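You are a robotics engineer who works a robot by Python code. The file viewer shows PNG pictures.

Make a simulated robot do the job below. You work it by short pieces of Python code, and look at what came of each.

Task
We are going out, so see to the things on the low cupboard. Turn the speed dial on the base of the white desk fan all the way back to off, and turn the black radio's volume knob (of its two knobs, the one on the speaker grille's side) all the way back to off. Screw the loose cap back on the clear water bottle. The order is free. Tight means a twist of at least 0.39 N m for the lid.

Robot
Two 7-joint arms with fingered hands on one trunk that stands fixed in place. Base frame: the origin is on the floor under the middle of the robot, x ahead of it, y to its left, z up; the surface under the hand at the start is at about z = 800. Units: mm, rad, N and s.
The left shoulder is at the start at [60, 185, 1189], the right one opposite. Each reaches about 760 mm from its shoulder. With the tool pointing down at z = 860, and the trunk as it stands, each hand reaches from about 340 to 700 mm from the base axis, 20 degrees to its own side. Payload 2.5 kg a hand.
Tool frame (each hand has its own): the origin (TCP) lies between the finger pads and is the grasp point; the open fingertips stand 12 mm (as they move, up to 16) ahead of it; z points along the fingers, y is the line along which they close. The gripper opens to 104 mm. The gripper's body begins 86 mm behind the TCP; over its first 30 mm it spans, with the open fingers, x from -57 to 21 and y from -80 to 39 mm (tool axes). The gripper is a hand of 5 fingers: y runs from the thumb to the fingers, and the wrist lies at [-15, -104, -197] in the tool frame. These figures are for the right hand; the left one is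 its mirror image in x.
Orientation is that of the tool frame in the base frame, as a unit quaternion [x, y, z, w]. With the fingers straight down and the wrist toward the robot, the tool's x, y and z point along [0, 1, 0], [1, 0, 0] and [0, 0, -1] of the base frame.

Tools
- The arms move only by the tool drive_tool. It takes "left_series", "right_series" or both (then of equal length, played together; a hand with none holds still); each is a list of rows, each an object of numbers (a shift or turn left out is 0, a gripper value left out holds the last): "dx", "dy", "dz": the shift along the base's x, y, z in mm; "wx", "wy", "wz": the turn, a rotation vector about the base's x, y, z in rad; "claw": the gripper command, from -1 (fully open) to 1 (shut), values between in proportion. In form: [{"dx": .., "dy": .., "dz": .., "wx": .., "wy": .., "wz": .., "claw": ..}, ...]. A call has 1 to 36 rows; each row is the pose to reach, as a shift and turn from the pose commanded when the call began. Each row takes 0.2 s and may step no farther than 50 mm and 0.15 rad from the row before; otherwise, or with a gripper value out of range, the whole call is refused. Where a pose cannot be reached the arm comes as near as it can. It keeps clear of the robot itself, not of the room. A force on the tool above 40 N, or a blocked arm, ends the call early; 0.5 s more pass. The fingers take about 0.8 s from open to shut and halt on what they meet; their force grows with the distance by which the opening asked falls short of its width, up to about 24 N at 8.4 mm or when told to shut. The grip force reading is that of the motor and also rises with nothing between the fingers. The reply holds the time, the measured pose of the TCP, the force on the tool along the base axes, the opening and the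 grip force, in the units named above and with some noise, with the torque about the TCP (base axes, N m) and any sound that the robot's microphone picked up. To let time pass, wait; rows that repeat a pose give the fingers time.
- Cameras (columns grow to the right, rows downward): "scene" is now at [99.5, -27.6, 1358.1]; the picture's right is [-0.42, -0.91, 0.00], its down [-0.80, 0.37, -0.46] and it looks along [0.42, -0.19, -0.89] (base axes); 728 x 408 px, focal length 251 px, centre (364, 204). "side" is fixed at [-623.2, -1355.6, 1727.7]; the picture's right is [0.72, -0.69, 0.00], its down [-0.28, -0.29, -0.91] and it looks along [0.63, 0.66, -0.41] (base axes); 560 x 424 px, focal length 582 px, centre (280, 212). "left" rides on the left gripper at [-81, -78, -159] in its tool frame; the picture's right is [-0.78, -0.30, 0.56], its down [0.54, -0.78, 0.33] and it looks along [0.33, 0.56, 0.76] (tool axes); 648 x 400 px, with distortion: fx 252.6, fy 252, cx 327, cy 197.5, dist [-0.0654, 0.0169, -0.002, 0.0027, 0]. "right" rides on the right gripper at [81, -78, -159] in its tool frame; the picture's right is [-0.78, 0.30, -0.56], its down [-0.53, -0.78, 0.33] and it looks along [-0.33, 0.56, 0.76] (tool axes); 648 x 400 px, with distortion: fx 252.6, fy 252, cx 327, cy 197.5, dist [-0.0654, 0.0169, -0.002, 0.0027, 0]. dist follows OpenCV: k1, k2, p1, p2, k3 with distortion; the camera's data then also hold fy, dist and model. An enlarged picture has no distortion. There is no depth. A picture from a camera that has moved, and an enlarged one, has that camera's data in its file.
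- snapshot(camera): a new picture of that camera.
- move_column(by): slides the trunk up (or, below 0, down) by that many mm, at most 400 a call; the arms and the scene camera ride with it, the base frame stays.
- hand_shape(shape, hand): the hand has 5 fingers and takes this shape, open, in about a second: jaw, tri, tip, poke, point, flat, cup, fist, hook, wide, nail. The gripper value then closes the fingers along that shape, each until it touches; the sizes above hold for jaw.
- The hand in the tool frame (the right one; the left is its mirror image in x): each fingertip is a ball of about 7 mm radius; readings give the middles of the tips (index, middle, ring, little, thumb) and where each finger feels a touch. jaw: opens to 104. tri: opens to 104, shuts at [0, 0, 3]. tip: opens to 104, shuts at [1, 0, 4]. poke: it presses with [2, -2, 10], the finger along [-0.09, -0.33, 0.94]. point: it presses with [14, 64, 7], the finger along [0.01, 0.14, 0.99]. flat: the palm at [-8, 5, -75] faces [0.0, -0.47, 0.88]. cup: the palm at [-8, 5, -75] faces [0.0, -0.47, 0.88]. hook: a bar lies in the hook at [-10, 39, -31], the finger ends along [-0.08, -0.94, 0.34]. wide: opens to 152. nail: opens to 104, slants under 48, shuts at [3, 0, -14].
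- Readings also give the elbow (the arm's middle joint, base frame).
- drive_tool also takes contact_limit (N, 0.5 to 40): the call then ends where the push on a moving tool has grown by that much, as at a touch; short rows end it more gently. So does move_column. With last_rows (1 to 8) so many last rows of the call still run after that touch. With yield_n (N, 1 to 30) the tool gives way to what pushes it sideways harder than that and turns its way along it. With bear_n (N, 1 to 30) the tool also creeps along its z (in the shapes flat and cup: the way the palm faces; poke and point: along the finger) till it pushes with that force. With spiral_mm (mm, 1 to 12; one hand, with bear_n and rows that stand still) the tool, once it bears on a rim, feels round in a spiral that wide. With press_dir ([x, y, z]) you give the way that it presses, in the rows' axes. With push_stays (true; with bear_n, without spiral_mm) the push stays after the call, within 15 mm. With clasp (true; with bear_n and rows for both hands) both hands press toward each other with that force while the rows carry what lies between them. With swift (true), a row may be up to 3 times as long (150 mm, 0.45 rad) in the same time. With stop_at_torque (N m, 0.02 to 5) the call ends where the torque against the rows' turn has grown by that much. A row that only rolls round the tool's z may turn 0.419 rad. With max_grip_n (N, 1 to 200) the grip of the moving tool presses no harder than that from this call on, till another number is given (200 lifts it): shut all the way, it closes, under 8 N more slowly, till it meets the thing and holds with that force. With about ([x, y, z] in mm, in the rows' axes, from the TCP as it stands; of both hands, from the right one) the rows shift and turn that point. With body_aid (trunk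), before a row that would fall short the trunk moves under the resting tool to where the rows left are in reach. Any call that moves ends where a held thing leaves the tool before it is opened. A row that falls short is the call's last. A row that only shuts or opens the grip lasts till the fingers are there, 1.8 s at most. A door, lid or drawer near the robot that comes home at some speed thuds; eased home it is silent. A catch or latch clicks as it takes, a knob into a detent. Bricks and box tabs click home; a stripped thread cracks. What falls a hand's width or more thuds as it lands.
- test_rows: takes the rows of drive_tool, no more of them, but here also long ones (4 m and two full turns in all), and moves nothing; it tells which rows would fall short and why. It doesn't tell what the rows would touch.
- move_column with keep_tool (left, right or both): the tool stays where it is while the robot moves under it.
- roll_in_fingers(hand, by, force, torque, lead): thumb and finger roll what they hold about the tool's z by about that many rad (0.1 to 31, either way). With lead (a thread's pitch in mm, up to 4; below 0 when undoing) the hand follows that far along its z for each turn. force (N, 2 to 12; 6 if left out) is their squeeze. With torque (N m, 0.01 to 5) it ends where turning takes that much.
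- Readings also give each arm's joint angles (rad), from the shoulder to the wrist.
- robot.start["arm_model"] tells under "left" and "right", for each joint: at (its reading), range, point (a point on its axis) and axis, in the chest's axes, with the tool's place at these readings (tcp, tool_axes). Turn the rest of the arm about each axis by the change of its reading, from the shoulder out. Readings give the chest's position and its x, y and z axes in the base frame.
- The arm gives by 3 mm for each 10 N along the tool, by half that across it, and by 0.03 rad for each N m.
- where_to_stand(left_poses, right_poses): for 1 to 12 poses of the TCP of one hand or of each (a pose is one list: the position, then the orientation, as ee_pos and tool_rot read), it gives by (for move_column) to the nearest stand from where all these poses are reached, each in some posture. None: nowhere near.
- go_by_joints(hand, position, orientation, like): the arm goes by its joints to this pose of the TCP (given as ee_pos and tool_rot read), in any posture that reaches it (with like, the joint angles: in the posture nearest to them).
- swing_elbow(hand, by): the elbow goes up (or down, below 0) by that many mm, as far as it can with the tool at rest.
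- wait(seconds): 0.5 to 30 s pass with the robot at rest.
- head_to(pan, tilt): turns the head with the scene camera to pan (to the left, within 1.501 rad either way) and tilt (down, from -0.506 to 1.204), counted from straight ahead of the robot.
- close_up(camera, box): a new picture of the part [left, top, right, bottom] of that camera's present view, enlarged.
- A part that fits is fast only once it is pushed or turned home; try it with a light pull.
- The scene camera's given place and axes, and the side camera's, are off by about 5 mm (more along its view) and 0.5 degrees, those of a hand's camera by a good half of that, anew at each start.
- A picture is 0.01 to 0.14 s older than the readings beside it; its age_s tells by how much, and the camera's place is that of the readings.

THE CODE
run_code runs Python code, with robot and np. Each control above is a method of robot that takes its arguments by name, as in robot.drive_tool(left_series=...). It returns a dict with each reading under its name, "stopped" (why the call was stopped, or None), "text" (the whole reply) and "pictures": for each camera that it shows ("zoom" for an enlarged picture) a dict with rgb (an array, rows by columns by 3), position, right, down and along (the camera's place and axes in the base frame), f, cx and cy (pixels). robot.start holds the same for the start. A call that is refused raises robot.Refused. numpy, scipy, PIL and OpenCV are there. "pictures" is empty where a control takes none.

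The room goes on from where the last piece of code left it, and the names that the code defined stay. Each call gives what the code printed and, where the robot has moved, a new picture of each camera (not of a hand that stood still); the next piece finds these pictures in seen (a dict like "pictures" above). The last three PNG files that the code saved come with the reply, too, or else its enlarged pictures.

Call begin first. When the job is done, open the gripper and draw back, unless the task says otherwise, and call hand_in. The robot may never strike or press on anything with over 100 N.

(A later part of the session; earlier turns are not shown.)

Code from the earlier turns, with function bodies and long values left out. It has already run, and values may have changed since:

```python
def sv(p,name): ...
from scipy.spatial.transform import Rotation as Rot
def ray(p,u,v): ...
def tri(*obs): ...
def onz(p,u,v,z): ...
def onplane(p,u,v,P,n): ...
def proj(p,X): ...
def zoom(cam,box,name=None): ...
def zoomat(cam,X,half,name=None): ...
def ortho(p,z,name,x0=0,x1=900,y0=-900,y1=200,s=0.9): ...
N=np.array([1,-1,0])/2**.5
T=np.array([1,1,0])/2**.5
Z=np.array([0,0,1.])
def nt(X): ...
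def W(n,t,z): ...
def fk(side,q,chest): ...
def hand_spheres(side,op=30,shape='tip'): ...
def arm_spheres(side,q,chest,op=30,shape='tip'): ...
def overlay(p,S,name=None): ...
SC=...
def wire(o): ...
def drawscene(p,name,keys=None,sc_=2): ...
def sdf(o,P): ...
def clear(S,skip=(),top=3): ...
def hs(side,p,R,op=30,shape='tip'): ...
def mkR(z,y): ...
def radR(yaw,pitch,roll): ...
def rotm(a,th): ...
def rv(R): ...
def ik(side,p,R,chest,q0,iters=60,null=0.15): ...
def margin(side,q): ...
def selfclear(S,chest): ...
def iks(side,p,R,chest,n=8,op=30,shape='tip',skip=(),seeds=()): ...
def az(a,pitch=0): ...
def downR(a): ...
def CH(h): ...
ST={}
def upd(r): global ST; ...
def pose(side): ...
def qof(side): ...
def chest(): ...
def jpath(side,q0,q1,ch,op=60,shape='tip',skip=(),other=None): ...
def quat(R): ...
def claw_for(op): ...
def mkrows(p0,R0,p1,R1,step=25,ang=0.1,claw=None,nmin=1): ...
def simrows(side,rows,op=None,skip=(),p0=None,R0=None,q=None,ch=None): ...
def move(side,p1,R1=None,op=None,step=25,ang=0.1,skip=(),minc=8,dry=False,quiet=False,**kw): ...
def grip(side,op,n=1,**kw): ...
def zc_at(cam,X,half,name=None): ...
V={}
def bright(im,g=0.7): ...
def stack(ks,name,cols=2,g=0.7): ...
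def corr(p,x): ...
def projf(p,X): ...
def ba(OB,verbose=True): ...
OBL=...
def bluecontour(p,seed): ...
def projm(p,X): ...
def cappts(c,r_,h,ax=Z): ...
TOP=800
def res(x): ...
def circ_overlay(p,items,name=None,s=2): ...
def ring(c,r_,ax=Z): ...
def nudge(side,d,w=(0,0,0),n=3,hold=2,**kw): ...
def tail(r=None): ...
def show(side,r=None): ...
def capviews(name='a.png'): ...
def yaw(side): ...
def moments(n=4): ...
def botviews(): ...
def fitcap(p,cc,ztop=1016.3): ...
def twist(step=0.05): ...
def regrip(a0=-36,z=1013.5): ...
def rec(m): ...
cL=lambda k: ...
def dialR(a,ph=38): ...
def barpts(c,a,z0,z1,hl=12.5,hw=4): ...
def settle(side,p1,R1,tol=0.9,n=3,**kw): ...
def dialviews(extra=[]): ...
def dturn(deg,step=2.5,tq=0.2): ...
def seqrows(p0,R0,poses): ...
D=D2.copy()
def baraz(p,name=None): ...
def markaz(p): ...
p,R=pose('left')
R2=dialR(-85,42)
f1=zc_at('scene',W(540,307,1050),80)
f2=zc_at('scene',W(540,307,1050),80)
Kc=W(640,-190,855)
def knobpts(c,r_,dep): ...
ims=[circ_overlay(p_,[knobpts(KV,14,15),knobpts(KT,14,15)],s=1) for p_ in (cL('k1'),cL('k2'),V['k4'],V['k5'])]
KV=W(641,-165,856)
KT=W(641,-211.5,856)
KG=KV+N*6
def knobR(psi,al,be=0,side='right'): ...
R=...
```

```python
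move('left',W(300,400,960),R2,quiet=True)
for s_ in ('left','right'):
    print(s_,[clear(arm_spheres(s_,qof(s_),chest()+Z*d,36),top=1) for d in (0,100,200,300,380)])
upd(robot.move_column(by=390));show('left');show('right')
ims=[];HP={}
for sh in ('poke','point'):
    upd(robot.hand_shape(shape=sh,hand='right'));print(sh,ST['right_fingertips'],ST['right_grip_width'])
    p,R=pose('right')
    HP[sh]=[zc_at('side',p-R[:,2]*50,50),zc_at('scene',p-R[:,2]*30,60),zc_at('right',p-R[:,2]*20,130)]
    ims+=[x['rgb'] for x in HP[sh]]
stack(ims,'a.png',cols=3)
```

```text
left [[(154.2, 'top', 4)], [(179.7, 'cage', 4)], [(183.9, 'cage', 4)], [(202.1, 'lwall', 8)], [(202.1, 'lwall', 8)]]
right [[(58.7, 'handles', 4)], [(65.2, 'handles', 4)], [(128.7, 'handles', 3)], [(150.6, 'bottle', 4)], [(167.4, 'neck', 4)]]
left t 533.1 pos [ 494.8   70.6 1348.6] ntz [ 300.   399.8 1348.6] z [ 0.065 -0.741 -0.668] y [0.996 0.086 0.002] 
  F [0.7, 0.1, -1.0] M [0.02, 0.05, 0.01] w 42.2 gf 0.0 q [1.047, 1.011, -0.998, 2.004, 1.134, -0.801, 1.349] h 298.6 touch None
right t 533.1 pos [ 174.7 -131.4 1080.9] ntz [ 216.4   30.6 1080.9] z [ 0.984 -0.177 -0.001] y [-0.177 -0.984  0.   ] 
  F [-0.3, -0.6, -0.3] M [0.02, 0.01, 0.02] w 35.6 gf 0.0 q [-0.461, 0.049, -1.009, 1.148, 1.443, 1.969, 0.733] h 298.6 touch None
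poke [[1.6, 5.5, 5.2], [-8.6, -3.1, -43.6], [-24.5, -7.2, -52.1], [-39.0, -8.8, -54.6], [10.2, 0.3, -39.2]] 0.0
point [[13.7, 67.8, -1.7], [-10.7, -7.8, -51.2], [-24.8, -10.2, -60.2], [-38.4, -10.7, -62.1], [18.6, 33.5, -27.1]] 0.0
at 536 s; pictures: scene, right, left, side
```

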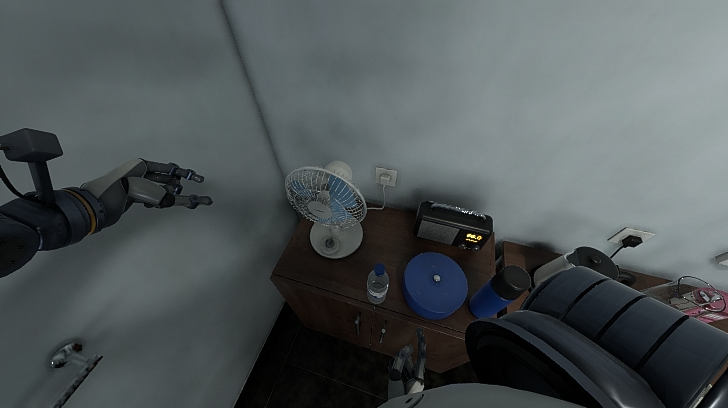

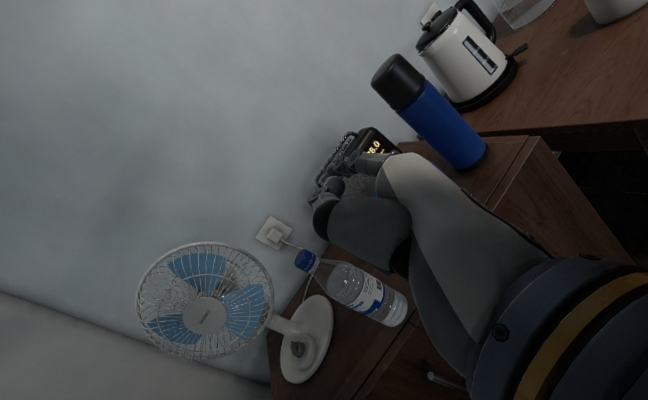

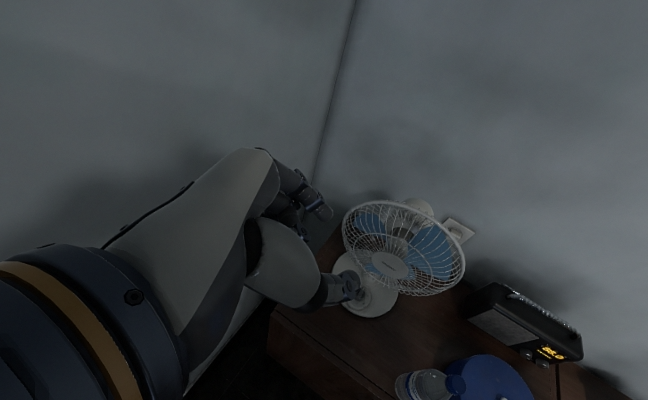

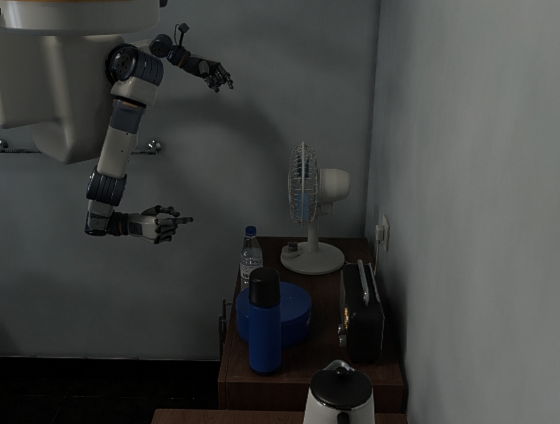

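View /workdir/runs/start0/a.png

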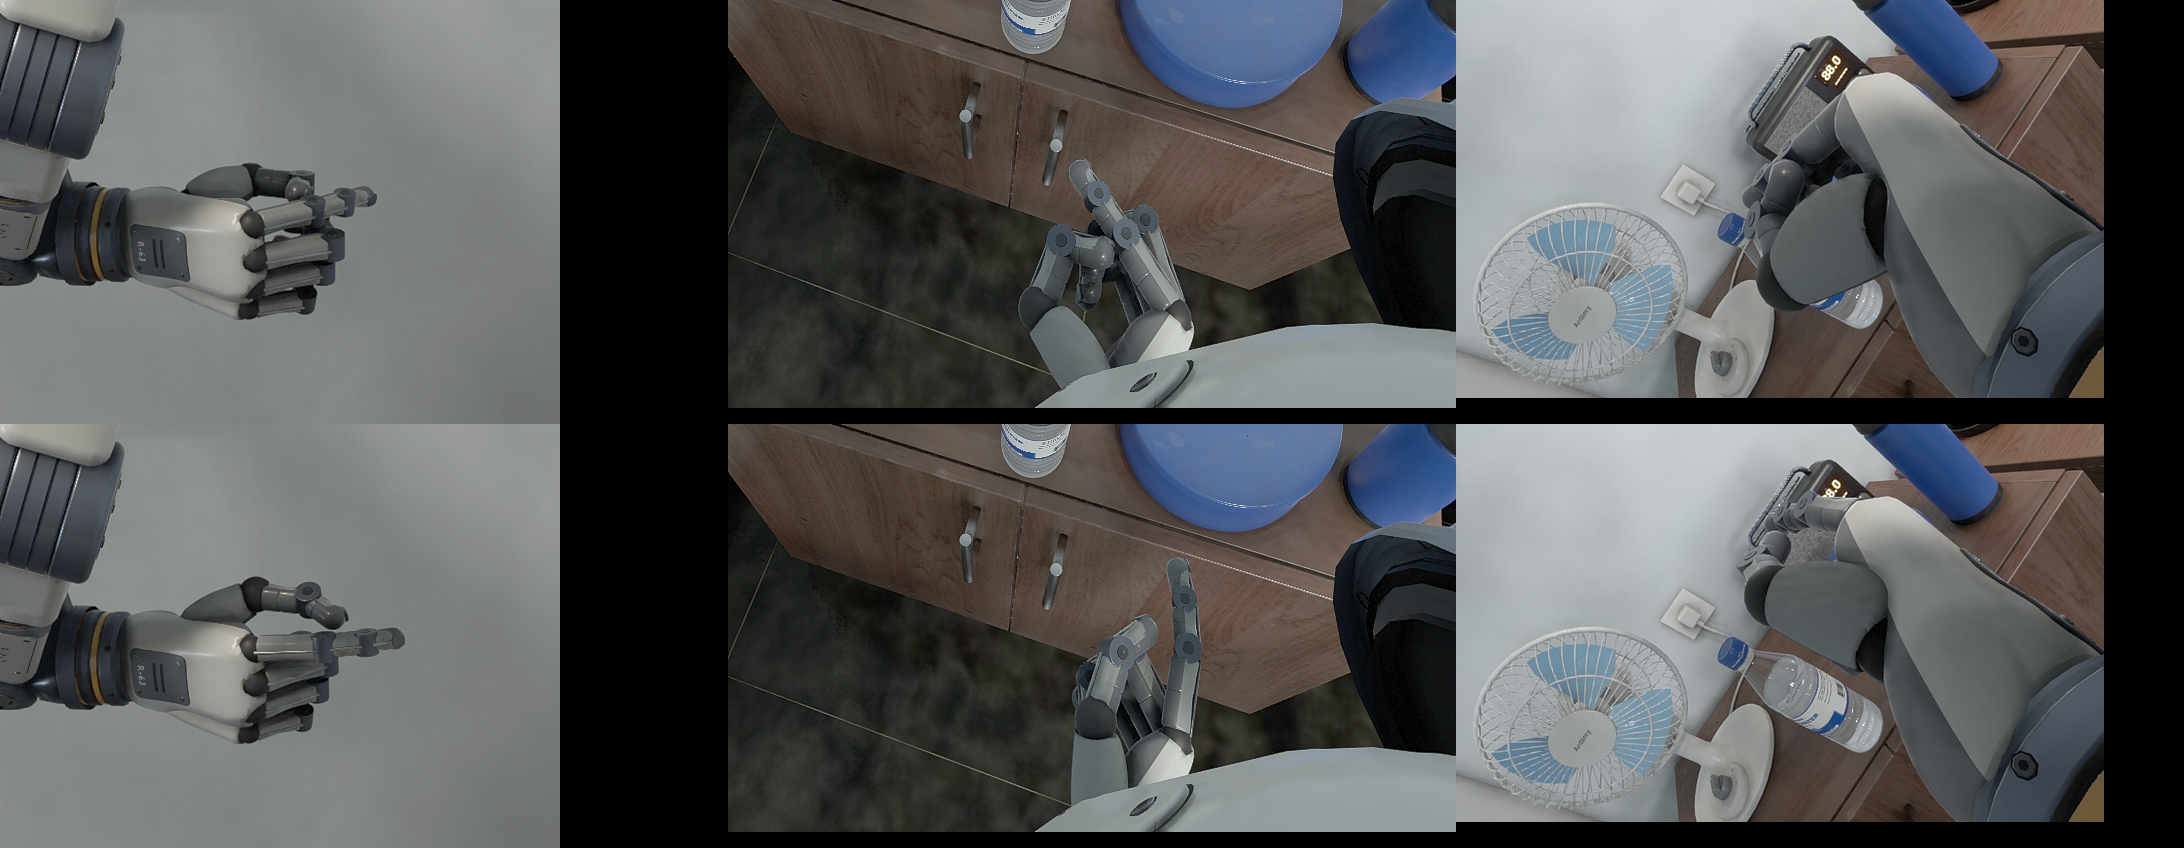

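```python
_hs0=hand_spheres
TIP={'poke':np.array([1.6,5.5,5.2]),'point':np.array([13.7,67.8,-1.7])}
def hand_spheres(side,op=30,shape='tip'):
    if shape not in TIP: return _hs0(side,op,shape)
    S=[]
    def seg(a,b,r,n,tag):
        for s in np.linspace(0,1,n): S.append((*(np.array(a)*(1-s)+np.array(b)*s),r,tag))
    seg([-15,-86,-173],[-15,-66,-146],40,3,0)
    for x in (4,-17,-40): seg([-15+(x+15)*.5,-50,-126],[x,22,-76],17,7,1)
    for x,dz in ((-12,0),(-29,-4),(-46,-12)):
        seg([x,26,-66+dz/2],[x,31,-28+dz],10,4,3);seg([x,31,-28+dz],[x+3,5,-28+dz],9,3,3);seg([x+3,5,-28+dz],[x+4,-5,-46+dz],9,2,3)
    if shape=='poke':
        seg([3,-42,-95],[4,-38,-62],19,3,2);seg([4,-38,-52],[9,-18,-25],11,3,3);seg([9,-18,-25],[10,0,-39],9,2,3)
        seg([6,26,-66],[4,22,-32],10,4,3);seg([4,22,-32],[2.5,12,-10],9,3,3)
    else:
        seg([3,-38,-95],[8,-22,-62],19,3,2);seg([8,-15,-52],[16,15,-25],11,3,3);seg([16,15,-25],[18.6,33.5,-27],9,2,3)
        seg([6,32,-68],[10,58,-42],10,4,3);seg([10,58,-42],[12.5,65,-17],9,3,3)
    S.append((*TIP[shape],7.2,4))
    S.append((85,-86,-170,27,5));S.append((50,-95,-180,18,5))
    S=np.array(S,float)
    if side=='left': S[:,0]*=-1
    return S
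def arcpt(a,rad=20.5,dn=6.0):
    a=np.radians(a);return KV+N*dn+rad*(np.cos(a)*Z+np.sin(a)*T)   # a>0: toward the left, anticlockwise seen from the front
keys=['pot','potknob','flask','radio','rhandle','tune','top','neck','bottle','wall']
CAND=[]
for sh in TIP:
    H0=hand_spheres('right',0,sh);H0=H0[H0[:,4]!=4]
    for yw in range(-60,61,15):
        for pt in range(0,91,10):
            for ro in range(-180,180,20):
                R=radR(*np.radians([yw,min(pt,89),ro]));P=(H0[:,:3]-TIP[sh])@R.T
                PP=np.vstack([P+arcpt(a) for a in (-35,10,55)]);rr=np.tile(H0[:,3],3);tg=np.tile(H0[:,4],3)
                # links next to the tip are necessarily near the radio: give them a bonus
                near=np.tile(np.linalg.norm(H0[:,:3]-TIP[sh],axis=1)<25,3)*10
                c=min((float((sdf(SC[k],PP)-rr+near).min()),k) for k in keys)
                CAND.append((round(c[0],1),c[1],sh,yw,pt,ro))
CAND.sort(reverse=True)
for sh in TIP: print([c for c in CAND if c[2]==sh][:14])
```

```text
[(15.2, 'pot', 'poke', 15, 50, -80), (13.1, 'radio', 'poke', 30, 50, -60), (12.8, 'radio', 'poke', 15, 40, 60), (12.8, 'pot', 'poke', 15, 30, 40), (12.7, 'radio', 'poke', 15, 50, -100), (12.6, 'tune', 'poke', 30, 40, -60), (12.6, 'pot', 'poke', 0, 50, -120), (12.4, 'pot', 'poke', 15, 30, 60), (12.1, 'radio', 'poke', 30, 40, -40), (12.0, 'radio', 'poke', 0, 60, -100), (12.0, 'pot', 'poke', 0, 50, -100), (11.7, 'pot', 'poke', -30, 50, -140), (11.0, 'radio', 'poke', 30, 50, -80), (11.0, 'radio', 'poke', -15, 60, -120)]
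[(11.8, 'pot', 'point', 30, 80, -120), (11.6, 'pot', 'point', 45, 80, -100), (11.3, 'pot', 'point', -45, 0, 40), (11.1, 'pot', 'point', 60, 60, -40), (10.9, 'flask', 'point', -60, 40, 80), (10.8, 'radio', 'point', 60, 80, -80), (10.7, 'radio', 'point', 60, 30, -20), (9.7, 'radio', 'point', 60, 80, -60), (9.5, 'pot', 'point', -60, 80, 140), (9.4, 'radio', 'point', 45, 80, -60), (9.4, 'pot', 'point', 60, 70, -80), (9.4, 'pot', 'point', -30, 80, 160), (9.2, 'radio', 'point', 15, 90, -140), (9.2, 'radio', 'point', 0, 90, -160)]
at 536 s; pictures: none, as the robot has not moved
```

```python
from scipy.optimize import minimize
H0=hand_spheres('right',0,'poke');H0=H0[H0[:,4]!=4];near0=(np.linalg.norm(H0[:,:3]-TIP['poke'],axis=1)<25)*12
def cl_(x,det=False):
    R=radR(*np.radians(x));P=(H0[:,:3]-TIP['poke'])@R.T
    PP=np.vstack([P+arcpt(a) for a in (-35,10,50)]);rr=np.tile(H0[:,3]-near0,3);tg=np.tile(H0[:,4],3)
    o=[]
    for k in keys:
        d=sdf(SC[k],PP)-rr;o.append((round(float(d.min()),1),k,int(tg[d.argmin()])))
    return sorted(o)[:4] if det else -min(o)[0]
for x0 in ((15,50,-80),(15,35,50),(0,50,-120),(30,40,-50)):
    s=minimize(cl_,x0,method='Nelder-Mead',options=dict(initial_simplex=np.vstack([x0,np.array(x0)+6*np.eye(3)]),maxfev=150));x=s.x.round()
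    R=radR(*np.radians(x));print(x,cl_(x,True),'z',R[:,2].round(2),'y',R[:,1].round(2))
    p=arcpt(0)-R@TIP['poke']
    for h in (120,220,320):
        print('   ',h,iks('right',p,R,CH(h),n=5,shape='poke')[:2])
```

```text
[ 18.  47. -79.] [(15.8, 'radio', 3), (16.2, 'tune', 3), (16.7, 'pot', 3), (50.7, 'potknob', 0)] z [ 0.61 -0.31 -0.73] y [-0.57 -0.81 -0.13]
    120 [(array([-0.1 ,  0.32,  0.52,  1.47, -0.39, -1.03,  2.18]), 0.72, (59.9, 'flask', 6), 118, array([  50., -278., 1055.])), (array([ 0.77,  1.29, -1.73,  1.47,  0.35, -1.06, -2.77]), 0.23, (37.2, 'flask', 7), 169, array([ 122., -439., 1240.]))]
    220 [(array([ 0.24,  0.11,  0.99,  0.92,  2.21,  0.48, -1.  ]), 0.52, (59.5, 'flask', 6), 99, array([ 132., -233., 1153.])), (array([ 0.69,  0.07,  1.95,  0.92, -0.55, -0.07,  0.75]), 0.47, (58.1, 'flask', 6), 141, array([ 224., -222., 1198.]))]
    320 []
[11. 34. 55.] [(14.3, 'flask', 5), (15.1, 'pot', 1), (16.0, 'radio', 3), (17.9, 'tune', 3)] z [ 0.69 -0.46 -0.56] y [ 0.19  0.86 -0.48]
    120 [(array([ 0.92,  0.54,  2.12,  1.02, -0.5 , -1.55,  2.48]), 0.44, (-15.9, 'flask', 7), 168, array([ 229., -338., 1165.])), (array([ 0.75,  1.42, -1.91,  1.02, -2.57, -0.63,  2.44]), 0.3, (-11.6, 'flask', 6), 167, array([  94., -450., 1262.]))]
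    220 []
    320 []
[  -1.   47. -112.] [(15.7, 'pot', 2), (15.8, 'radio', 3), (18.3, 'potknob', 0), (22.4, 'tune', 3)] z [ 0.47 -0.49 -0.73] y [-0.48 -0.84  0.26]
    120 [(array([-0.12,  0.44,  0.19,  1.35, -0.72, -1.13,  2.41]), 0.59, (19.7, 'potknob', 6), 135, array([  49., -303., 1065.])), (array([-0.07,  0.28,  0.39,  1.35,  2.28,  1.01, -0.86]), 0.59, (19.9, 'potknob', 6), 107, array([  59., -267., 1051.]))]
    220 [(array([ 0.17,  0.33,  0.24,  0.62,  1.93,  0.82, -0.28]), 0.58, (21.5, 'potknob', 6), 126, array([ 122., -277., 1162.])), (array([ 0.46,  0.08,  1.46,  0.62,  0.47,  0.46, -0.04]), 0.48, (23.9, 'potknob', 6), 115, array([ 179., -227., 1170.]))]
    320 []
[ 22.  47. -70.] [(15.9, 'radio', 3), (15.9, 'tune', 3), (16.7, 'pot', 3), (54.6, 'flask', 0)] z [ 0.63 -0.27 -0.73] y [-0.6  -0.77 -0.23]
    120 [(array([-0.07,  0.31,  0.58,  1.48, -0.29, -1.07,  2.13]), 0.71, (51.8, 'flask', 6), 119, array([  57., -278., 1055.])), (array([ 1.06, -0.01,  2.06,  1.48, -0.43, -0.44,  0.36]), 0.39, (57.9, 'flask', 6), 153, array([ 289., -200., 1168.]))]
    220 [(array([ 0.23,  0.14,  0.99,  0.95, -0.7 , -0.55,  2.01]), 0.54, (50.4, 'flask', 6), 103, array([ 131., -238., 1153.])), (array([ 0.31,  0.09,  1.15,  0.95,  2.39,  0.49, -1.27]), 0.47, (49.0, 'flask', 6), 103, array([ 148., -229., 1157.]))]
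    320 []
at 536 s; pictures: none, as the robot has not moved
```

```python
upd(robot.hand_shape(shape='poke',hand='right'));TIP['poke']=np.array(ST['right_fingertips'][0]);print(TIP)
def shp(side):
    s=ST[side+'_shape'];return s if s in('poke','point','tip') else ('tip' if s=='nail' else 'jaw')
def simrows(side,rows,op=None,skip=(),p0=None,R0=None,q=None,ch=None):
    if p0 is None: p0,R0=pose(side)
    if q is None: q=qof(side)
    ch=chest() if ch is None else ch
    op=op or ST[side+'_grip_width'];shape=shp(side);o='left' if side=='right' else 'right'
    O=arm_spheres(o,qof(o),ch,ST[o+'_grip_width'],shp(o))
    w=(1e9,);wa=(1e9,);wo=1e9;em=0;mg=9
    for i,r_ in enumerate(rows):
        p=p0+np.array([r_.get(k,0) for k in('dx','dy','dz')]);R=Rot.from_rotvec([r_.get(k,0) for k in('wx','wy','wz')]).as_matrix()@R0
        q,e=ik(side,p,R,ch,q,iters=18,null=0.05);em=max(em,e);mg=min(mg,margin(side,q))
        H=hs(side,p,R,op,shape);A=arm_spheres(side,q,ch,op,shape);A=A[A[:,4]>=6]
        c=clear(H,skip,1)[0];w=min(w,c+(i,));c=clear(A,skip,1)[0];wa=min(wa,c+(i,))
        S=np.vstack([H,A]);wo=min(wo,(np.linalg.norm(S[:,None,:3]-O[None,:,:3],axis=2)-S[:,None,3]-O[None,:,3]).min())
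    return dict(hand=w,arm=wa,other=round(wo),ikerr=round(em,1),margin=round(mg,2),q=q.round(2))
RK=radR(*np.radians([18,47,-79]));pK=arcpt(0)-RK@TIP['poke'];print(pK,nt(pK))
ch=chest();SL=arm_spheres('left',qof('left'),ch,42)
for P in (pK-N*70+T*30+Z*230,pK-N*70+T*40+Z*280):
    for x in iks('right',P,RK,ch,n=0,shape='poke',seeds=[[-0.1,0.32,0.52,1.6,-0.39,-1.03,2.18],[-0.1,0.32,0.52,1.6,2.5,1.03,-0.9]]):
        jp=jpath('right',qof('right'),x[0],ch,0,'poke',other=SL);print(P.round(),x,jp[:3]);print(jp[3].tolist())
```

```text
{'poke': array([0.7, 6.5, 5.3]), 'point': array([13.7, 67.8, -1.7])}
[ 340.92263839 -566.90922324  880.75340117] [ 641.9 -159.8  880.8]
[ 313. -496. 1111.] (array([-0.22,  0.08,  0.55,  1.94, -0.47, -1.25,  2.03]), 0.48, (197.9, 'flask', 7), 61, array([  18., -218., 1222.])) ((21.9, 'cage', 4, np.float64(0.7)), 10, 252)
[[175.0, -132.0, 1081.0], [312.0, -96.0, 1109.0], [404.0, -80.0, 1133.0], [457.0, -136.0, 1108.0], [447.0, -301.0, 1076.0], [314.0, -493.0, 1110.0]]
[ 313. -496. 1111.] (array([-0.18,  0.02,  0.61,  1.94,  2.64,  1.21, -1.18]), 0.22, (198.9, 'flask', 6), 49, array([  28., -202., 1219.])) ((63.8, 'flask', 3, np.float64(0.95)), 10, 322)
[[175.0, -132.0, 1081.0], [224.0, -220.0, 1040.0], [252.0, -299.0, 1016.0], [278.0, -366.0, 1015.0], [302.0, -430.0, 1047.0], [311.0, -498.0, 1112.0]]
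[ 320. -489. 1161.] (array([-0.15,  0.08,  0.57,  2.08, -0.47, -1.41,  1.9 ]), 0.43, (228.8, 'flask', 7), 59, array([  37., -217., 1220.])) ((8.0, 'cage', 4, np.float64(0.7)), 10, 226)
[[175.0, -132.0, 1081.0], [323.0, -92.0, 1117.0], [420.0, -73.0, 1155.0], [477.0, -133.0, 1142.0], [465.0, -306.0, 1122.0], [320.0, -489.0, 1160.0]]
[ 320. -489. 1161.] (array([-0.08, -0.02,  0.64,  2.08,  2.63,  1.35, -1.35]), 0.23, (234.4, 'flask', 7), 40, array([  53., -193., 1217.])) ((67.8, 'neck', 2, np.float64(0.45)), 10, 300)
[[175.0, -132.0, 1081.0], [232.0, -221.0, 1051.0], [268.0, -299.0, 1038.0], [298.0, -364.0, 1048.0], [321.0, -425.0, 1089.0], [322.0, -487.0, 1160.0]]
at 538 s; pictures: scene, side
```

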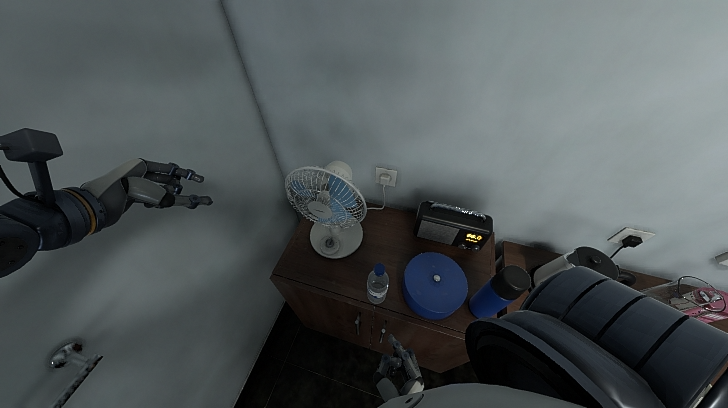

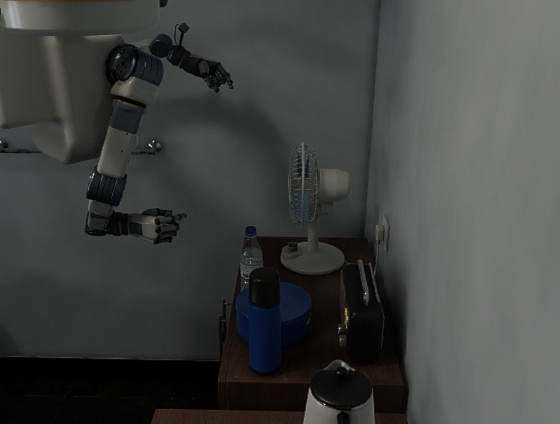

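```python
upd(robot.move_column(by=45));ch=chest();SL=arm_spheres('left',qof('left'),ch,42)
P=pK-N*70+T*40+Z*280
x=iks('right',P,RK,ch,n=0,shape='poke',seeds=[[-0.1,0.32,0.52,1.6,2.5,1.03,-0.9]])[0]
jp=jpath('right',qof('right'),x[0],ch,0,'poke',other=SL);print(x,jp[:3])
if jp[0][0]>60:
    upd(robot.go_by_joints(hand='right',position=P.tolist(),orientation=quat(RK),like=x[0].tolist()));show('right');print(ST['right_elbow'])
    for d in (0,90,180): print(d,clear(arm_spheres('right',qof('right'),chest()-Z*d,0,'poke')),clear(arm_spheres('left',qof('left'),chest()-Z*d,42),top=1))
```

```text
(array([-0.16,  0.01,  0.58,  1.95,  2.62,  1.24, -1.18]), 0.24, (243.1, 'flask', 7), 47, array([  33., -200., 1264.])) ((93.7, 'neck', 2, np.float64(0.45)), 9, 317)
right t 542.1 pos [ 320.1 -488.2 1159.7] ntz [ 571.6 -118.9 1159.7] z [ 0.608 -0.307 -0.732] y [-0.57  -0.811 -0.134] 
  F [-0.7, 0.4, 0.5] M [-0.02, 0.01, -0.01] w 0.0 gf 0.0 q [-0.162, 0.016, 0.581, 1.943, 2.625, 1.237, -1.171] h 345.8 touch None
[30.6, -201.6, 1267.5]
0 [(107.3, 'flask', 3), (195.0, 'rhandle', 4), (206.8, 'radio', 4)] [(200.9, 'lwall', 8)]
90 [(57.1, 'flask', 1), (127.4, 'rhandle', 4), (127.6, 'radio', 4)] [(200.9, 'lwall', 8)]
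180 [(50.5, 'flask', 1), (75.0, 'radio', 4), (81.1, 'pot', 3)] [(193.2, 'cage', 4)]
at 542 s; pictures: scene, right, left, side
```

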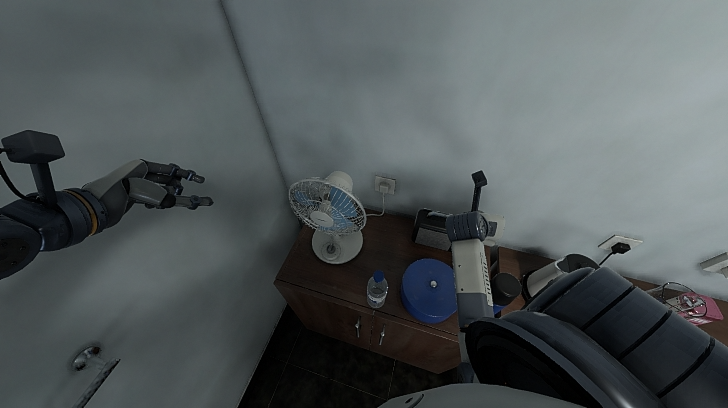

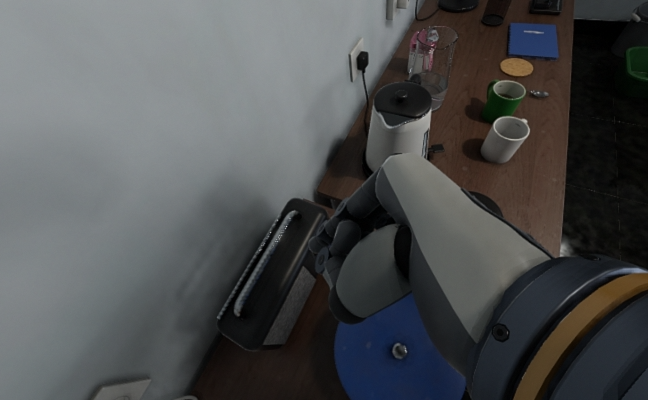

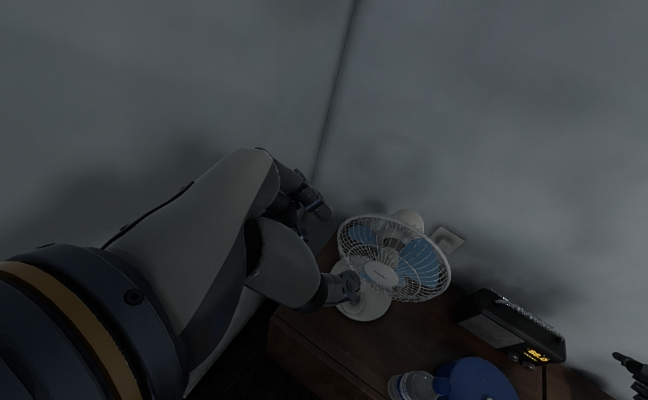

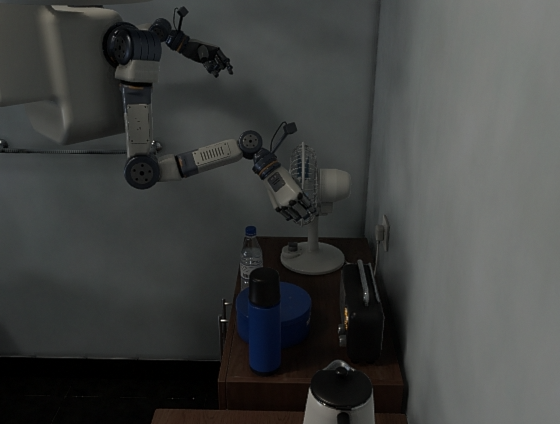

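```python
upd(robot.move_column(by=-170));show('right')
def tippos():
    p,R=pose('right');return p+R@np.array(ST['right_fingertips'][0])
def tipto(X,**kw): return move('right',X-RK@TIP['poke'],RK,**kw)
tipto(arcpt(0)-N*35+Z*35,step=15);print('tip',nt(tippos()),ST['right_elbow'])
robot.head_to(pan=-0.9,tilt=0.8)
def kviews(extra=[],name='a.png'):
    V['k5']=zc_at('side',KV+Z*20,24);V['k4']=zc_at('scene',KV+Z*10,24);V['k6']=zc_at('left',KV+Z*10,34);V['k7']=zc_at('right',KV+Z*10,60)
    stack(extra+['k5','k4','k6','k7'],name,g=0.6)
kviews()
```

```text
right t 544.7 pos [ 319.3 -489.9  992.1] ntz [ 572.2 -120.6  992.1] z [ 0.609 -0.31  -0.73 ] y [-0.572 -0.809 -0.134] 
  F [-0.6, -0.5, -0.8] M [0.0, 0.0, -0.04] w 0.0 gf 0.0 q [-0.161, 0.012, 0.583, 1.937, 2.62, 1.23, -1.169] h 177.5 touch None
  sim {'hand': (30.2, 'pot', 3, 6), 'arm': (55.8, 'flask', 6, 6), 'other': 325, 'ikerr': np.float64(0.0), 'margin': 0.22, 'q': array([-0.1 ,  0.1 ,  0.68,  1.52,  2.63,  0.91, -1.09])}
right t 546.5 pos [ 318.7 -542.1  916.3] ntz [ 608.7 -158.   916.3] z [ 0.61  -0.309 -0.73 ] y [-0.564 -0.816 -0.126] 
  F [0.3, 0.8, 0.0] M [-0.01, -0.01, 0.0] w 0.0 gf 0.1 q [-0.124, 0.129, 0.639, 1.525, 2.637, 0.925, -1.047] h 177.4 touch None
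tip [ 613.4 -157.4  916.4] [42.7, -231.3, 1105.2]
at 548 s; pictures: scene, right, left, side, a.png
```

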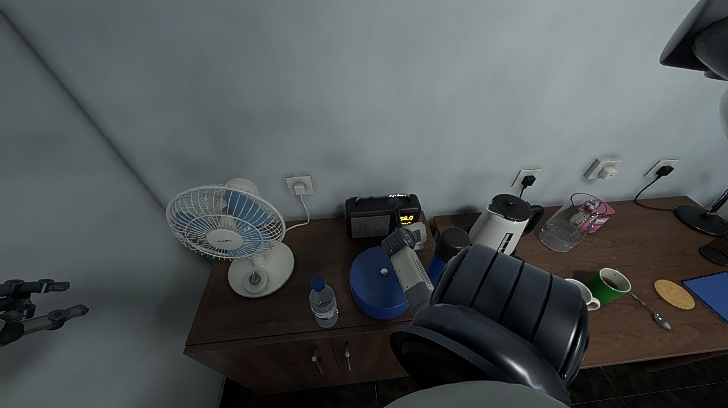

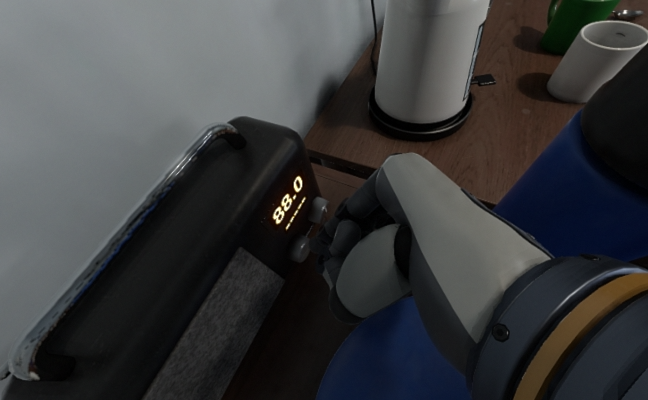

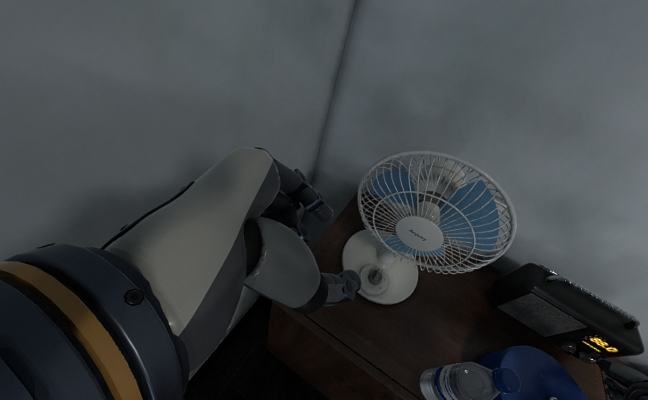

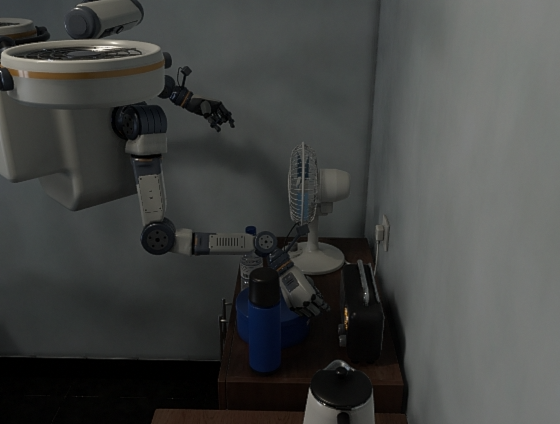

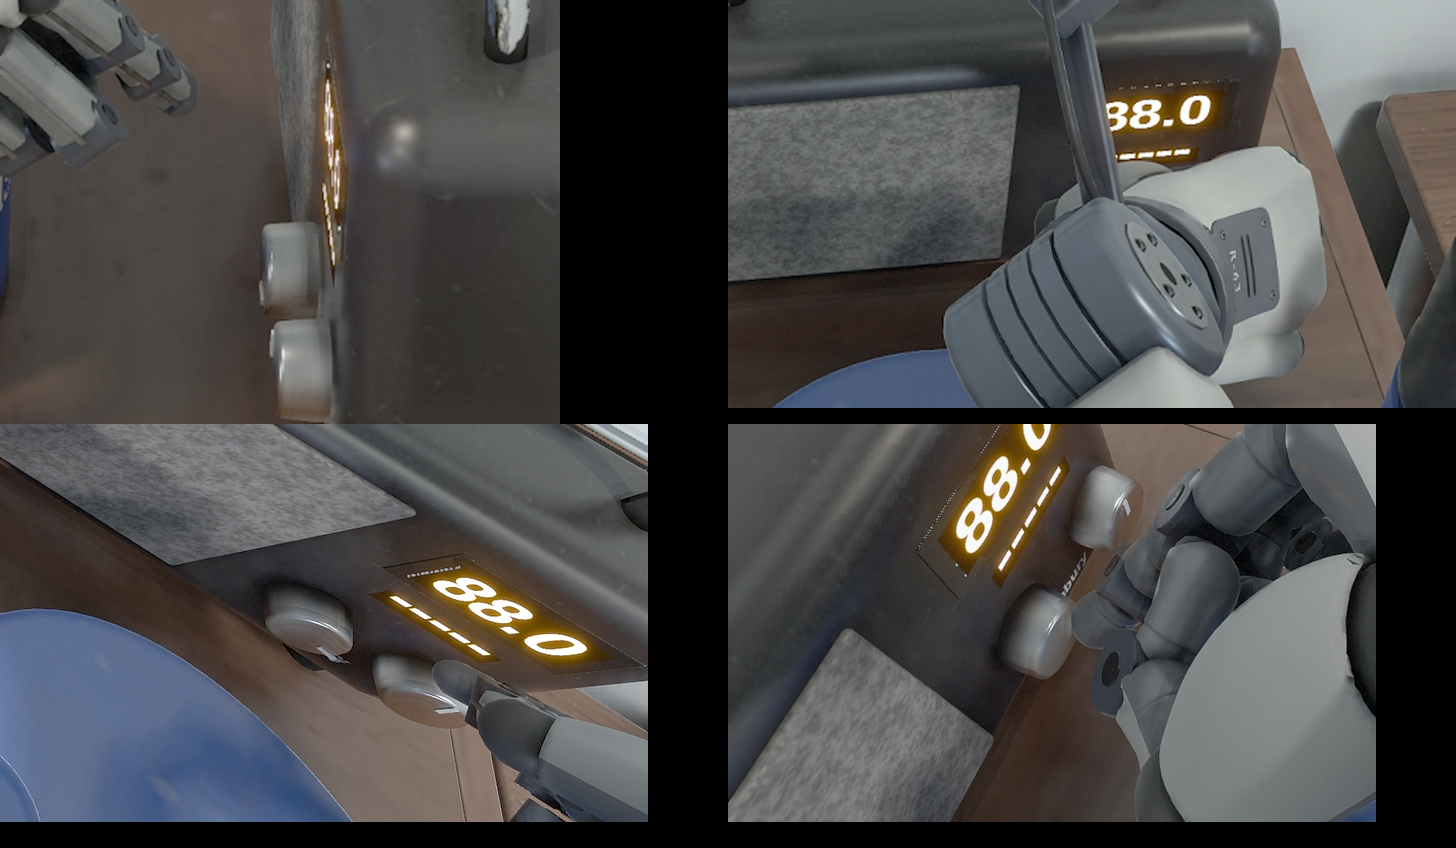

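```python
print(ST['right_fingertips'],ST['right_shape'])
tp=tippos()
def ballpts(p,X,r_=7):
    d=X-p['position'];return ring(X,r_,d/np.linalg.norm(d))
ims=[circ_overlay(p_,[knobpts(KV,13.5,15),knobpts(KT,13.5,15),ballpts(p_,tp)],s=1) for p_ in (V['k5'],cL('k6'),V['k7'],cL('k2'))]
stack(ims,'a.png',g=1)
```

```text
[[3.6, 0.3, 3.1], [-8.7, -4.0, -47.0], [-24.8, -6.0, -55.6], [-36.8, -8.0, -62.4], [6.9, -3.4, -40.9]] poke
at 548 s; pictures: a.png
```

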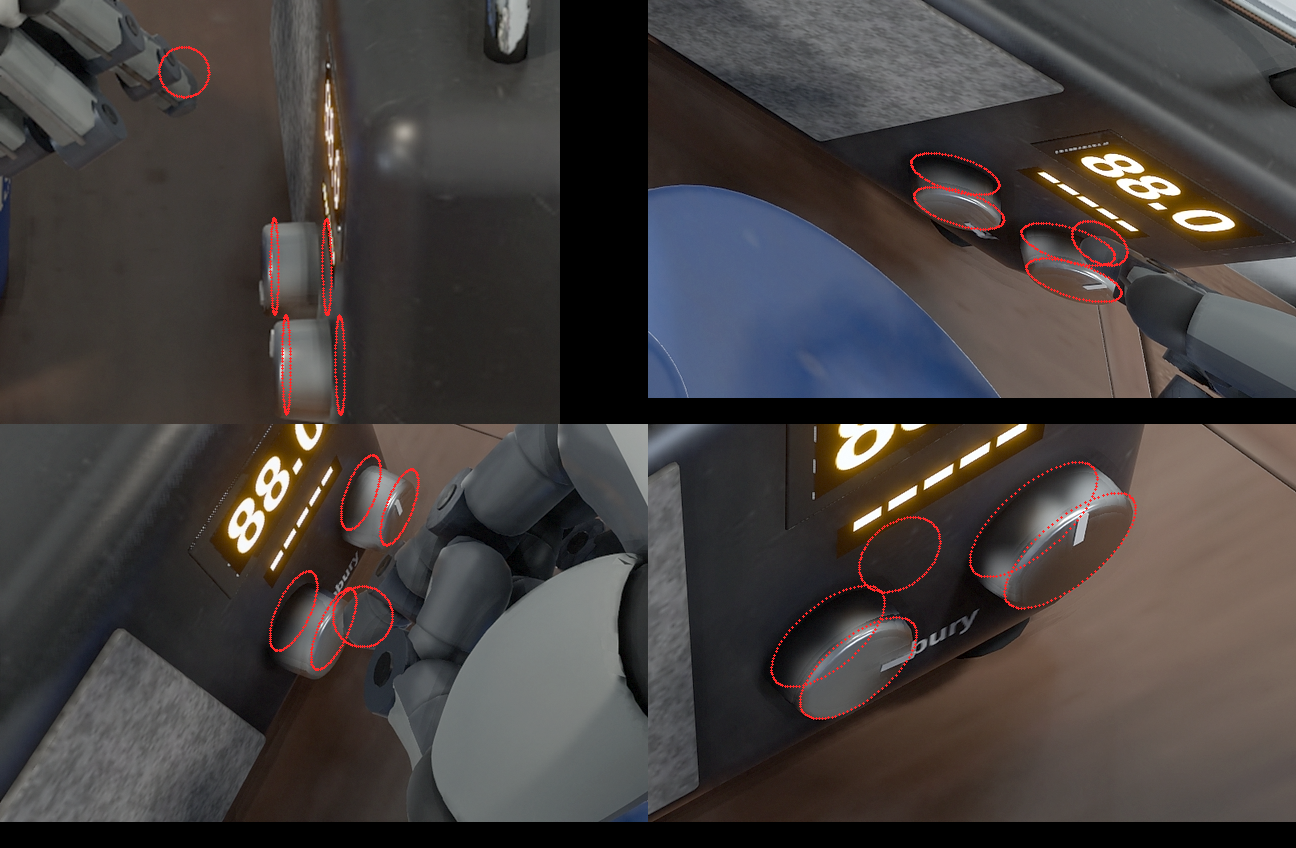

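```python
TIP['poke']=np.array([3.2,0.3,3.2])
tipto(arcpt(0,dn=-8)+Z*12,step=8,minc=5)
tipto(arcpt(0,dn=5.5)+Z*8,step=2.5,minc=1,contact_limit=2.0)
upd(robot.wait(seconds=0.5));print('tip',nt(tippos()),ST['right_fingertips'][0],ST['right_mean force'])
def kviews(extra=[],name='a.png'):
    V['k5']=zc_at('side',KV+Z*14,20);V['k6']=zc_at('left',KV+Z*10,34);V['k7']=zc_at('right',KV+Z*10,55)
    stack(extra+['k5','k6','k7'],name,g=0.6)
kviews()
```

```text
sim {'hand': (17.8, 'radio', 4, 4), 'arm': (51.5, 'flask', 6, 4), 'other': 330, 'ikerr': np.float64(0.0), 'margin': 0.24, 'q': array([-0.  ,  0.14,  0.72,  1.3 ,  2.57,  0.79, -1.06])}
right t 549.2 pos [ 326.7 -561.3  888.3] ntz [ 627.9 -165.9  888.3] z [ 0.605 -0.316 -0.731] y [-0.574 -0.809 -0.126] 
  F [0.3, -0.4, 0.2] M [0.01, -0.01, 0.01] w 0.0 gf 0.1 q [-0.044, 0.183, 0.641, 1.302, 2.583, 0.815, -0.97] h 177.4 touch None
  sim {'hand': (4.3, 'radio', 4, 5), 'arm': (53.3, 'flask', 6, 0), 'other': 331, 'ikerr': np.float64(0.0), 'margin': 0.29, 'q': array([ 0.06,  0.16,  0.76,  1.22,  2.54,  0.74, -1.08])}
right t 550.7 pos [ 335.5 -571.5  882.4] ntz [ 641.3 -166.9  882.4] z [ 0.601 -0.309 -0.737] y [-0.574 -0.809 -0.129] 
  F [0.0, 0.2, 0.6] M [-0.06, 0.0, -0.03] w 0.0 gf 0.0 q [0.007, 0.223, 0.637, 1.213, 2.583, 0.798, -0.967] h 177.4 touch None
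tip [ 645.9 -166.6  882.4] [3.6, 0.3, 3.1] [0.09, 0.3, 0.08]
at 551 s; pictures: scene, right, side, a.png
```

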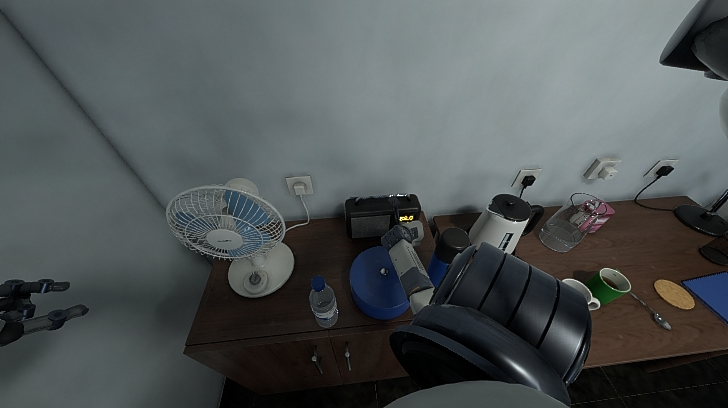

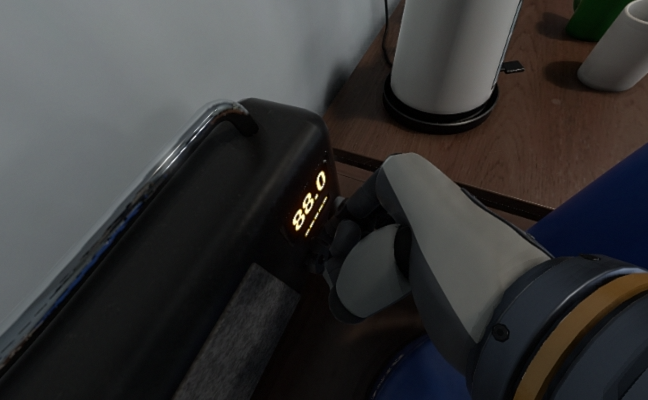

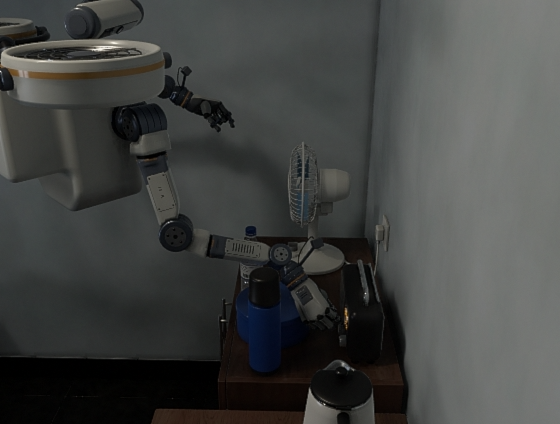

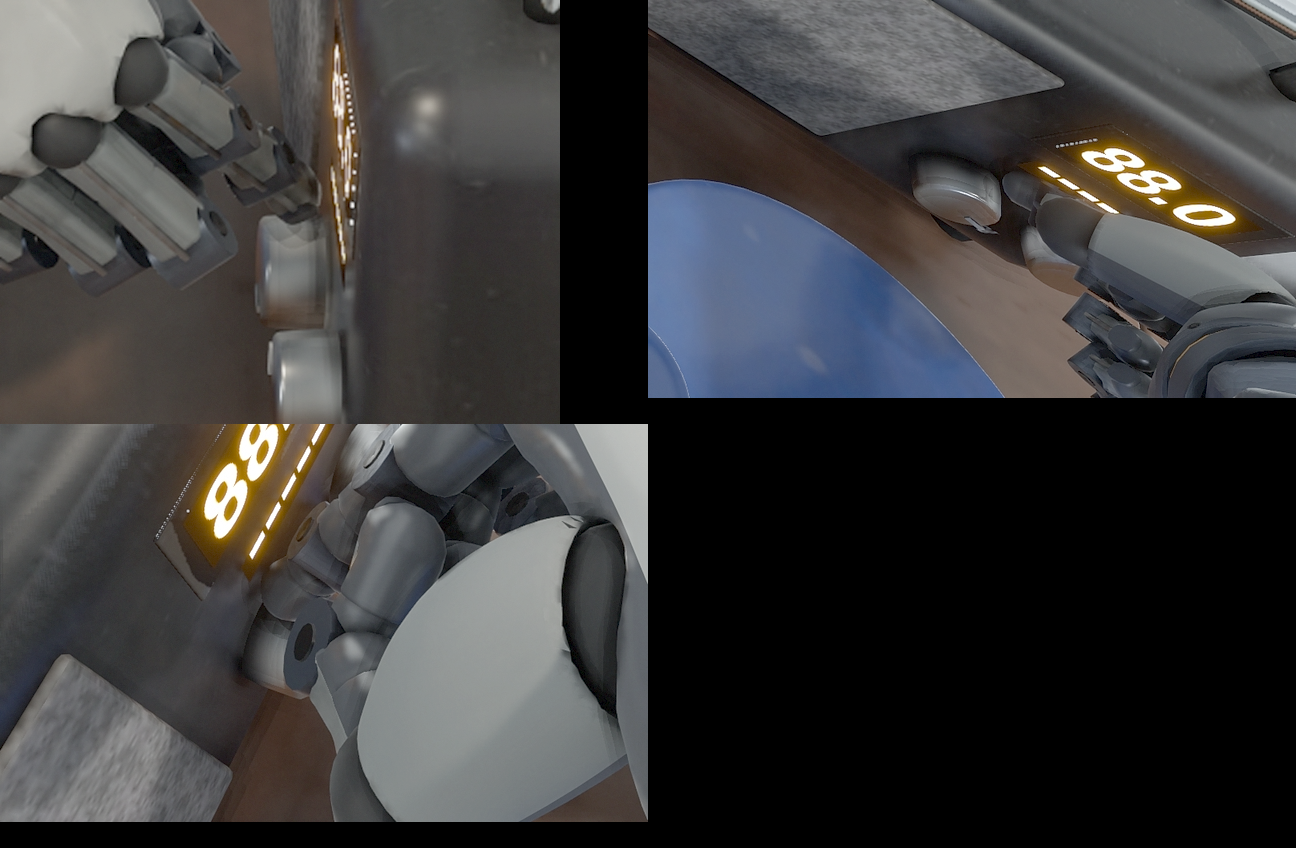

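```python
def tstate(tag=''):
    p,R=pose('right');t=ST.get('right_touch');F=np.array(ST.get('right_mean force',ST['right_force']))
    tc=[(i,(nt(p+R@np.array(x))-nt(KV)).round(1).tolist()) for i,x in enumerate(t) if x is not None] if t else None
    print(tag,'tip',(nt(tippos())-nt(KV)).round(1),'tcpnom',(nt(p+R@TIP['poke'])-nt(KV)).round(1),'F ntz',nt(F),'touch',tc,[l for l in ST['text'].split('\n') if l.startswith(('heard','stopped','right hand'))])
upd(robot.drive_tool(right_series=[{'dz':-0.7*(i+1)} for i in range(14)],contact_limit=1.5,max_grip_n=200));tstate()
upd(robot.wait(seconds=0.5));tstate()
for i in range(2):
    upd(robot.drive_tool(right_series=[{'dz':-0.7}]*4));tstate()
kviews()
```

```text
tip [ 4.8  1.  20.9] tcpnom [ 4.6  1.1 20.5] F ntz [0.3 0.4 1.2] touch [(0, [5.4, -0.7, 11.1])] ["stopped in row 10 (right hand): the force on the tool changed by as much as was asked; the commanded pose now lies on the row's line, as far along as the tool got"]
 tip [ 4.8  1.  20.9] tcpnom [ 4.6  1.1 20.5] F ntz [-0.2 -0.4  0.1] touch None []
 tip [ 4.9 -0.7 22.7] tcpnom [ 4.6 -0.7 22.3] F ntz [-0.   0.2 -0.1] touch None []
 tip [ 2.8 -0.2 22.5] tcpnom [ 3.9 -1.1 21.7] F ntz [ 0.1 -0.3  1. ] touch [(0, [3.6, -1.4, 13.2])] []
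at 556 s; pictures: scene, right, side, a.png
```

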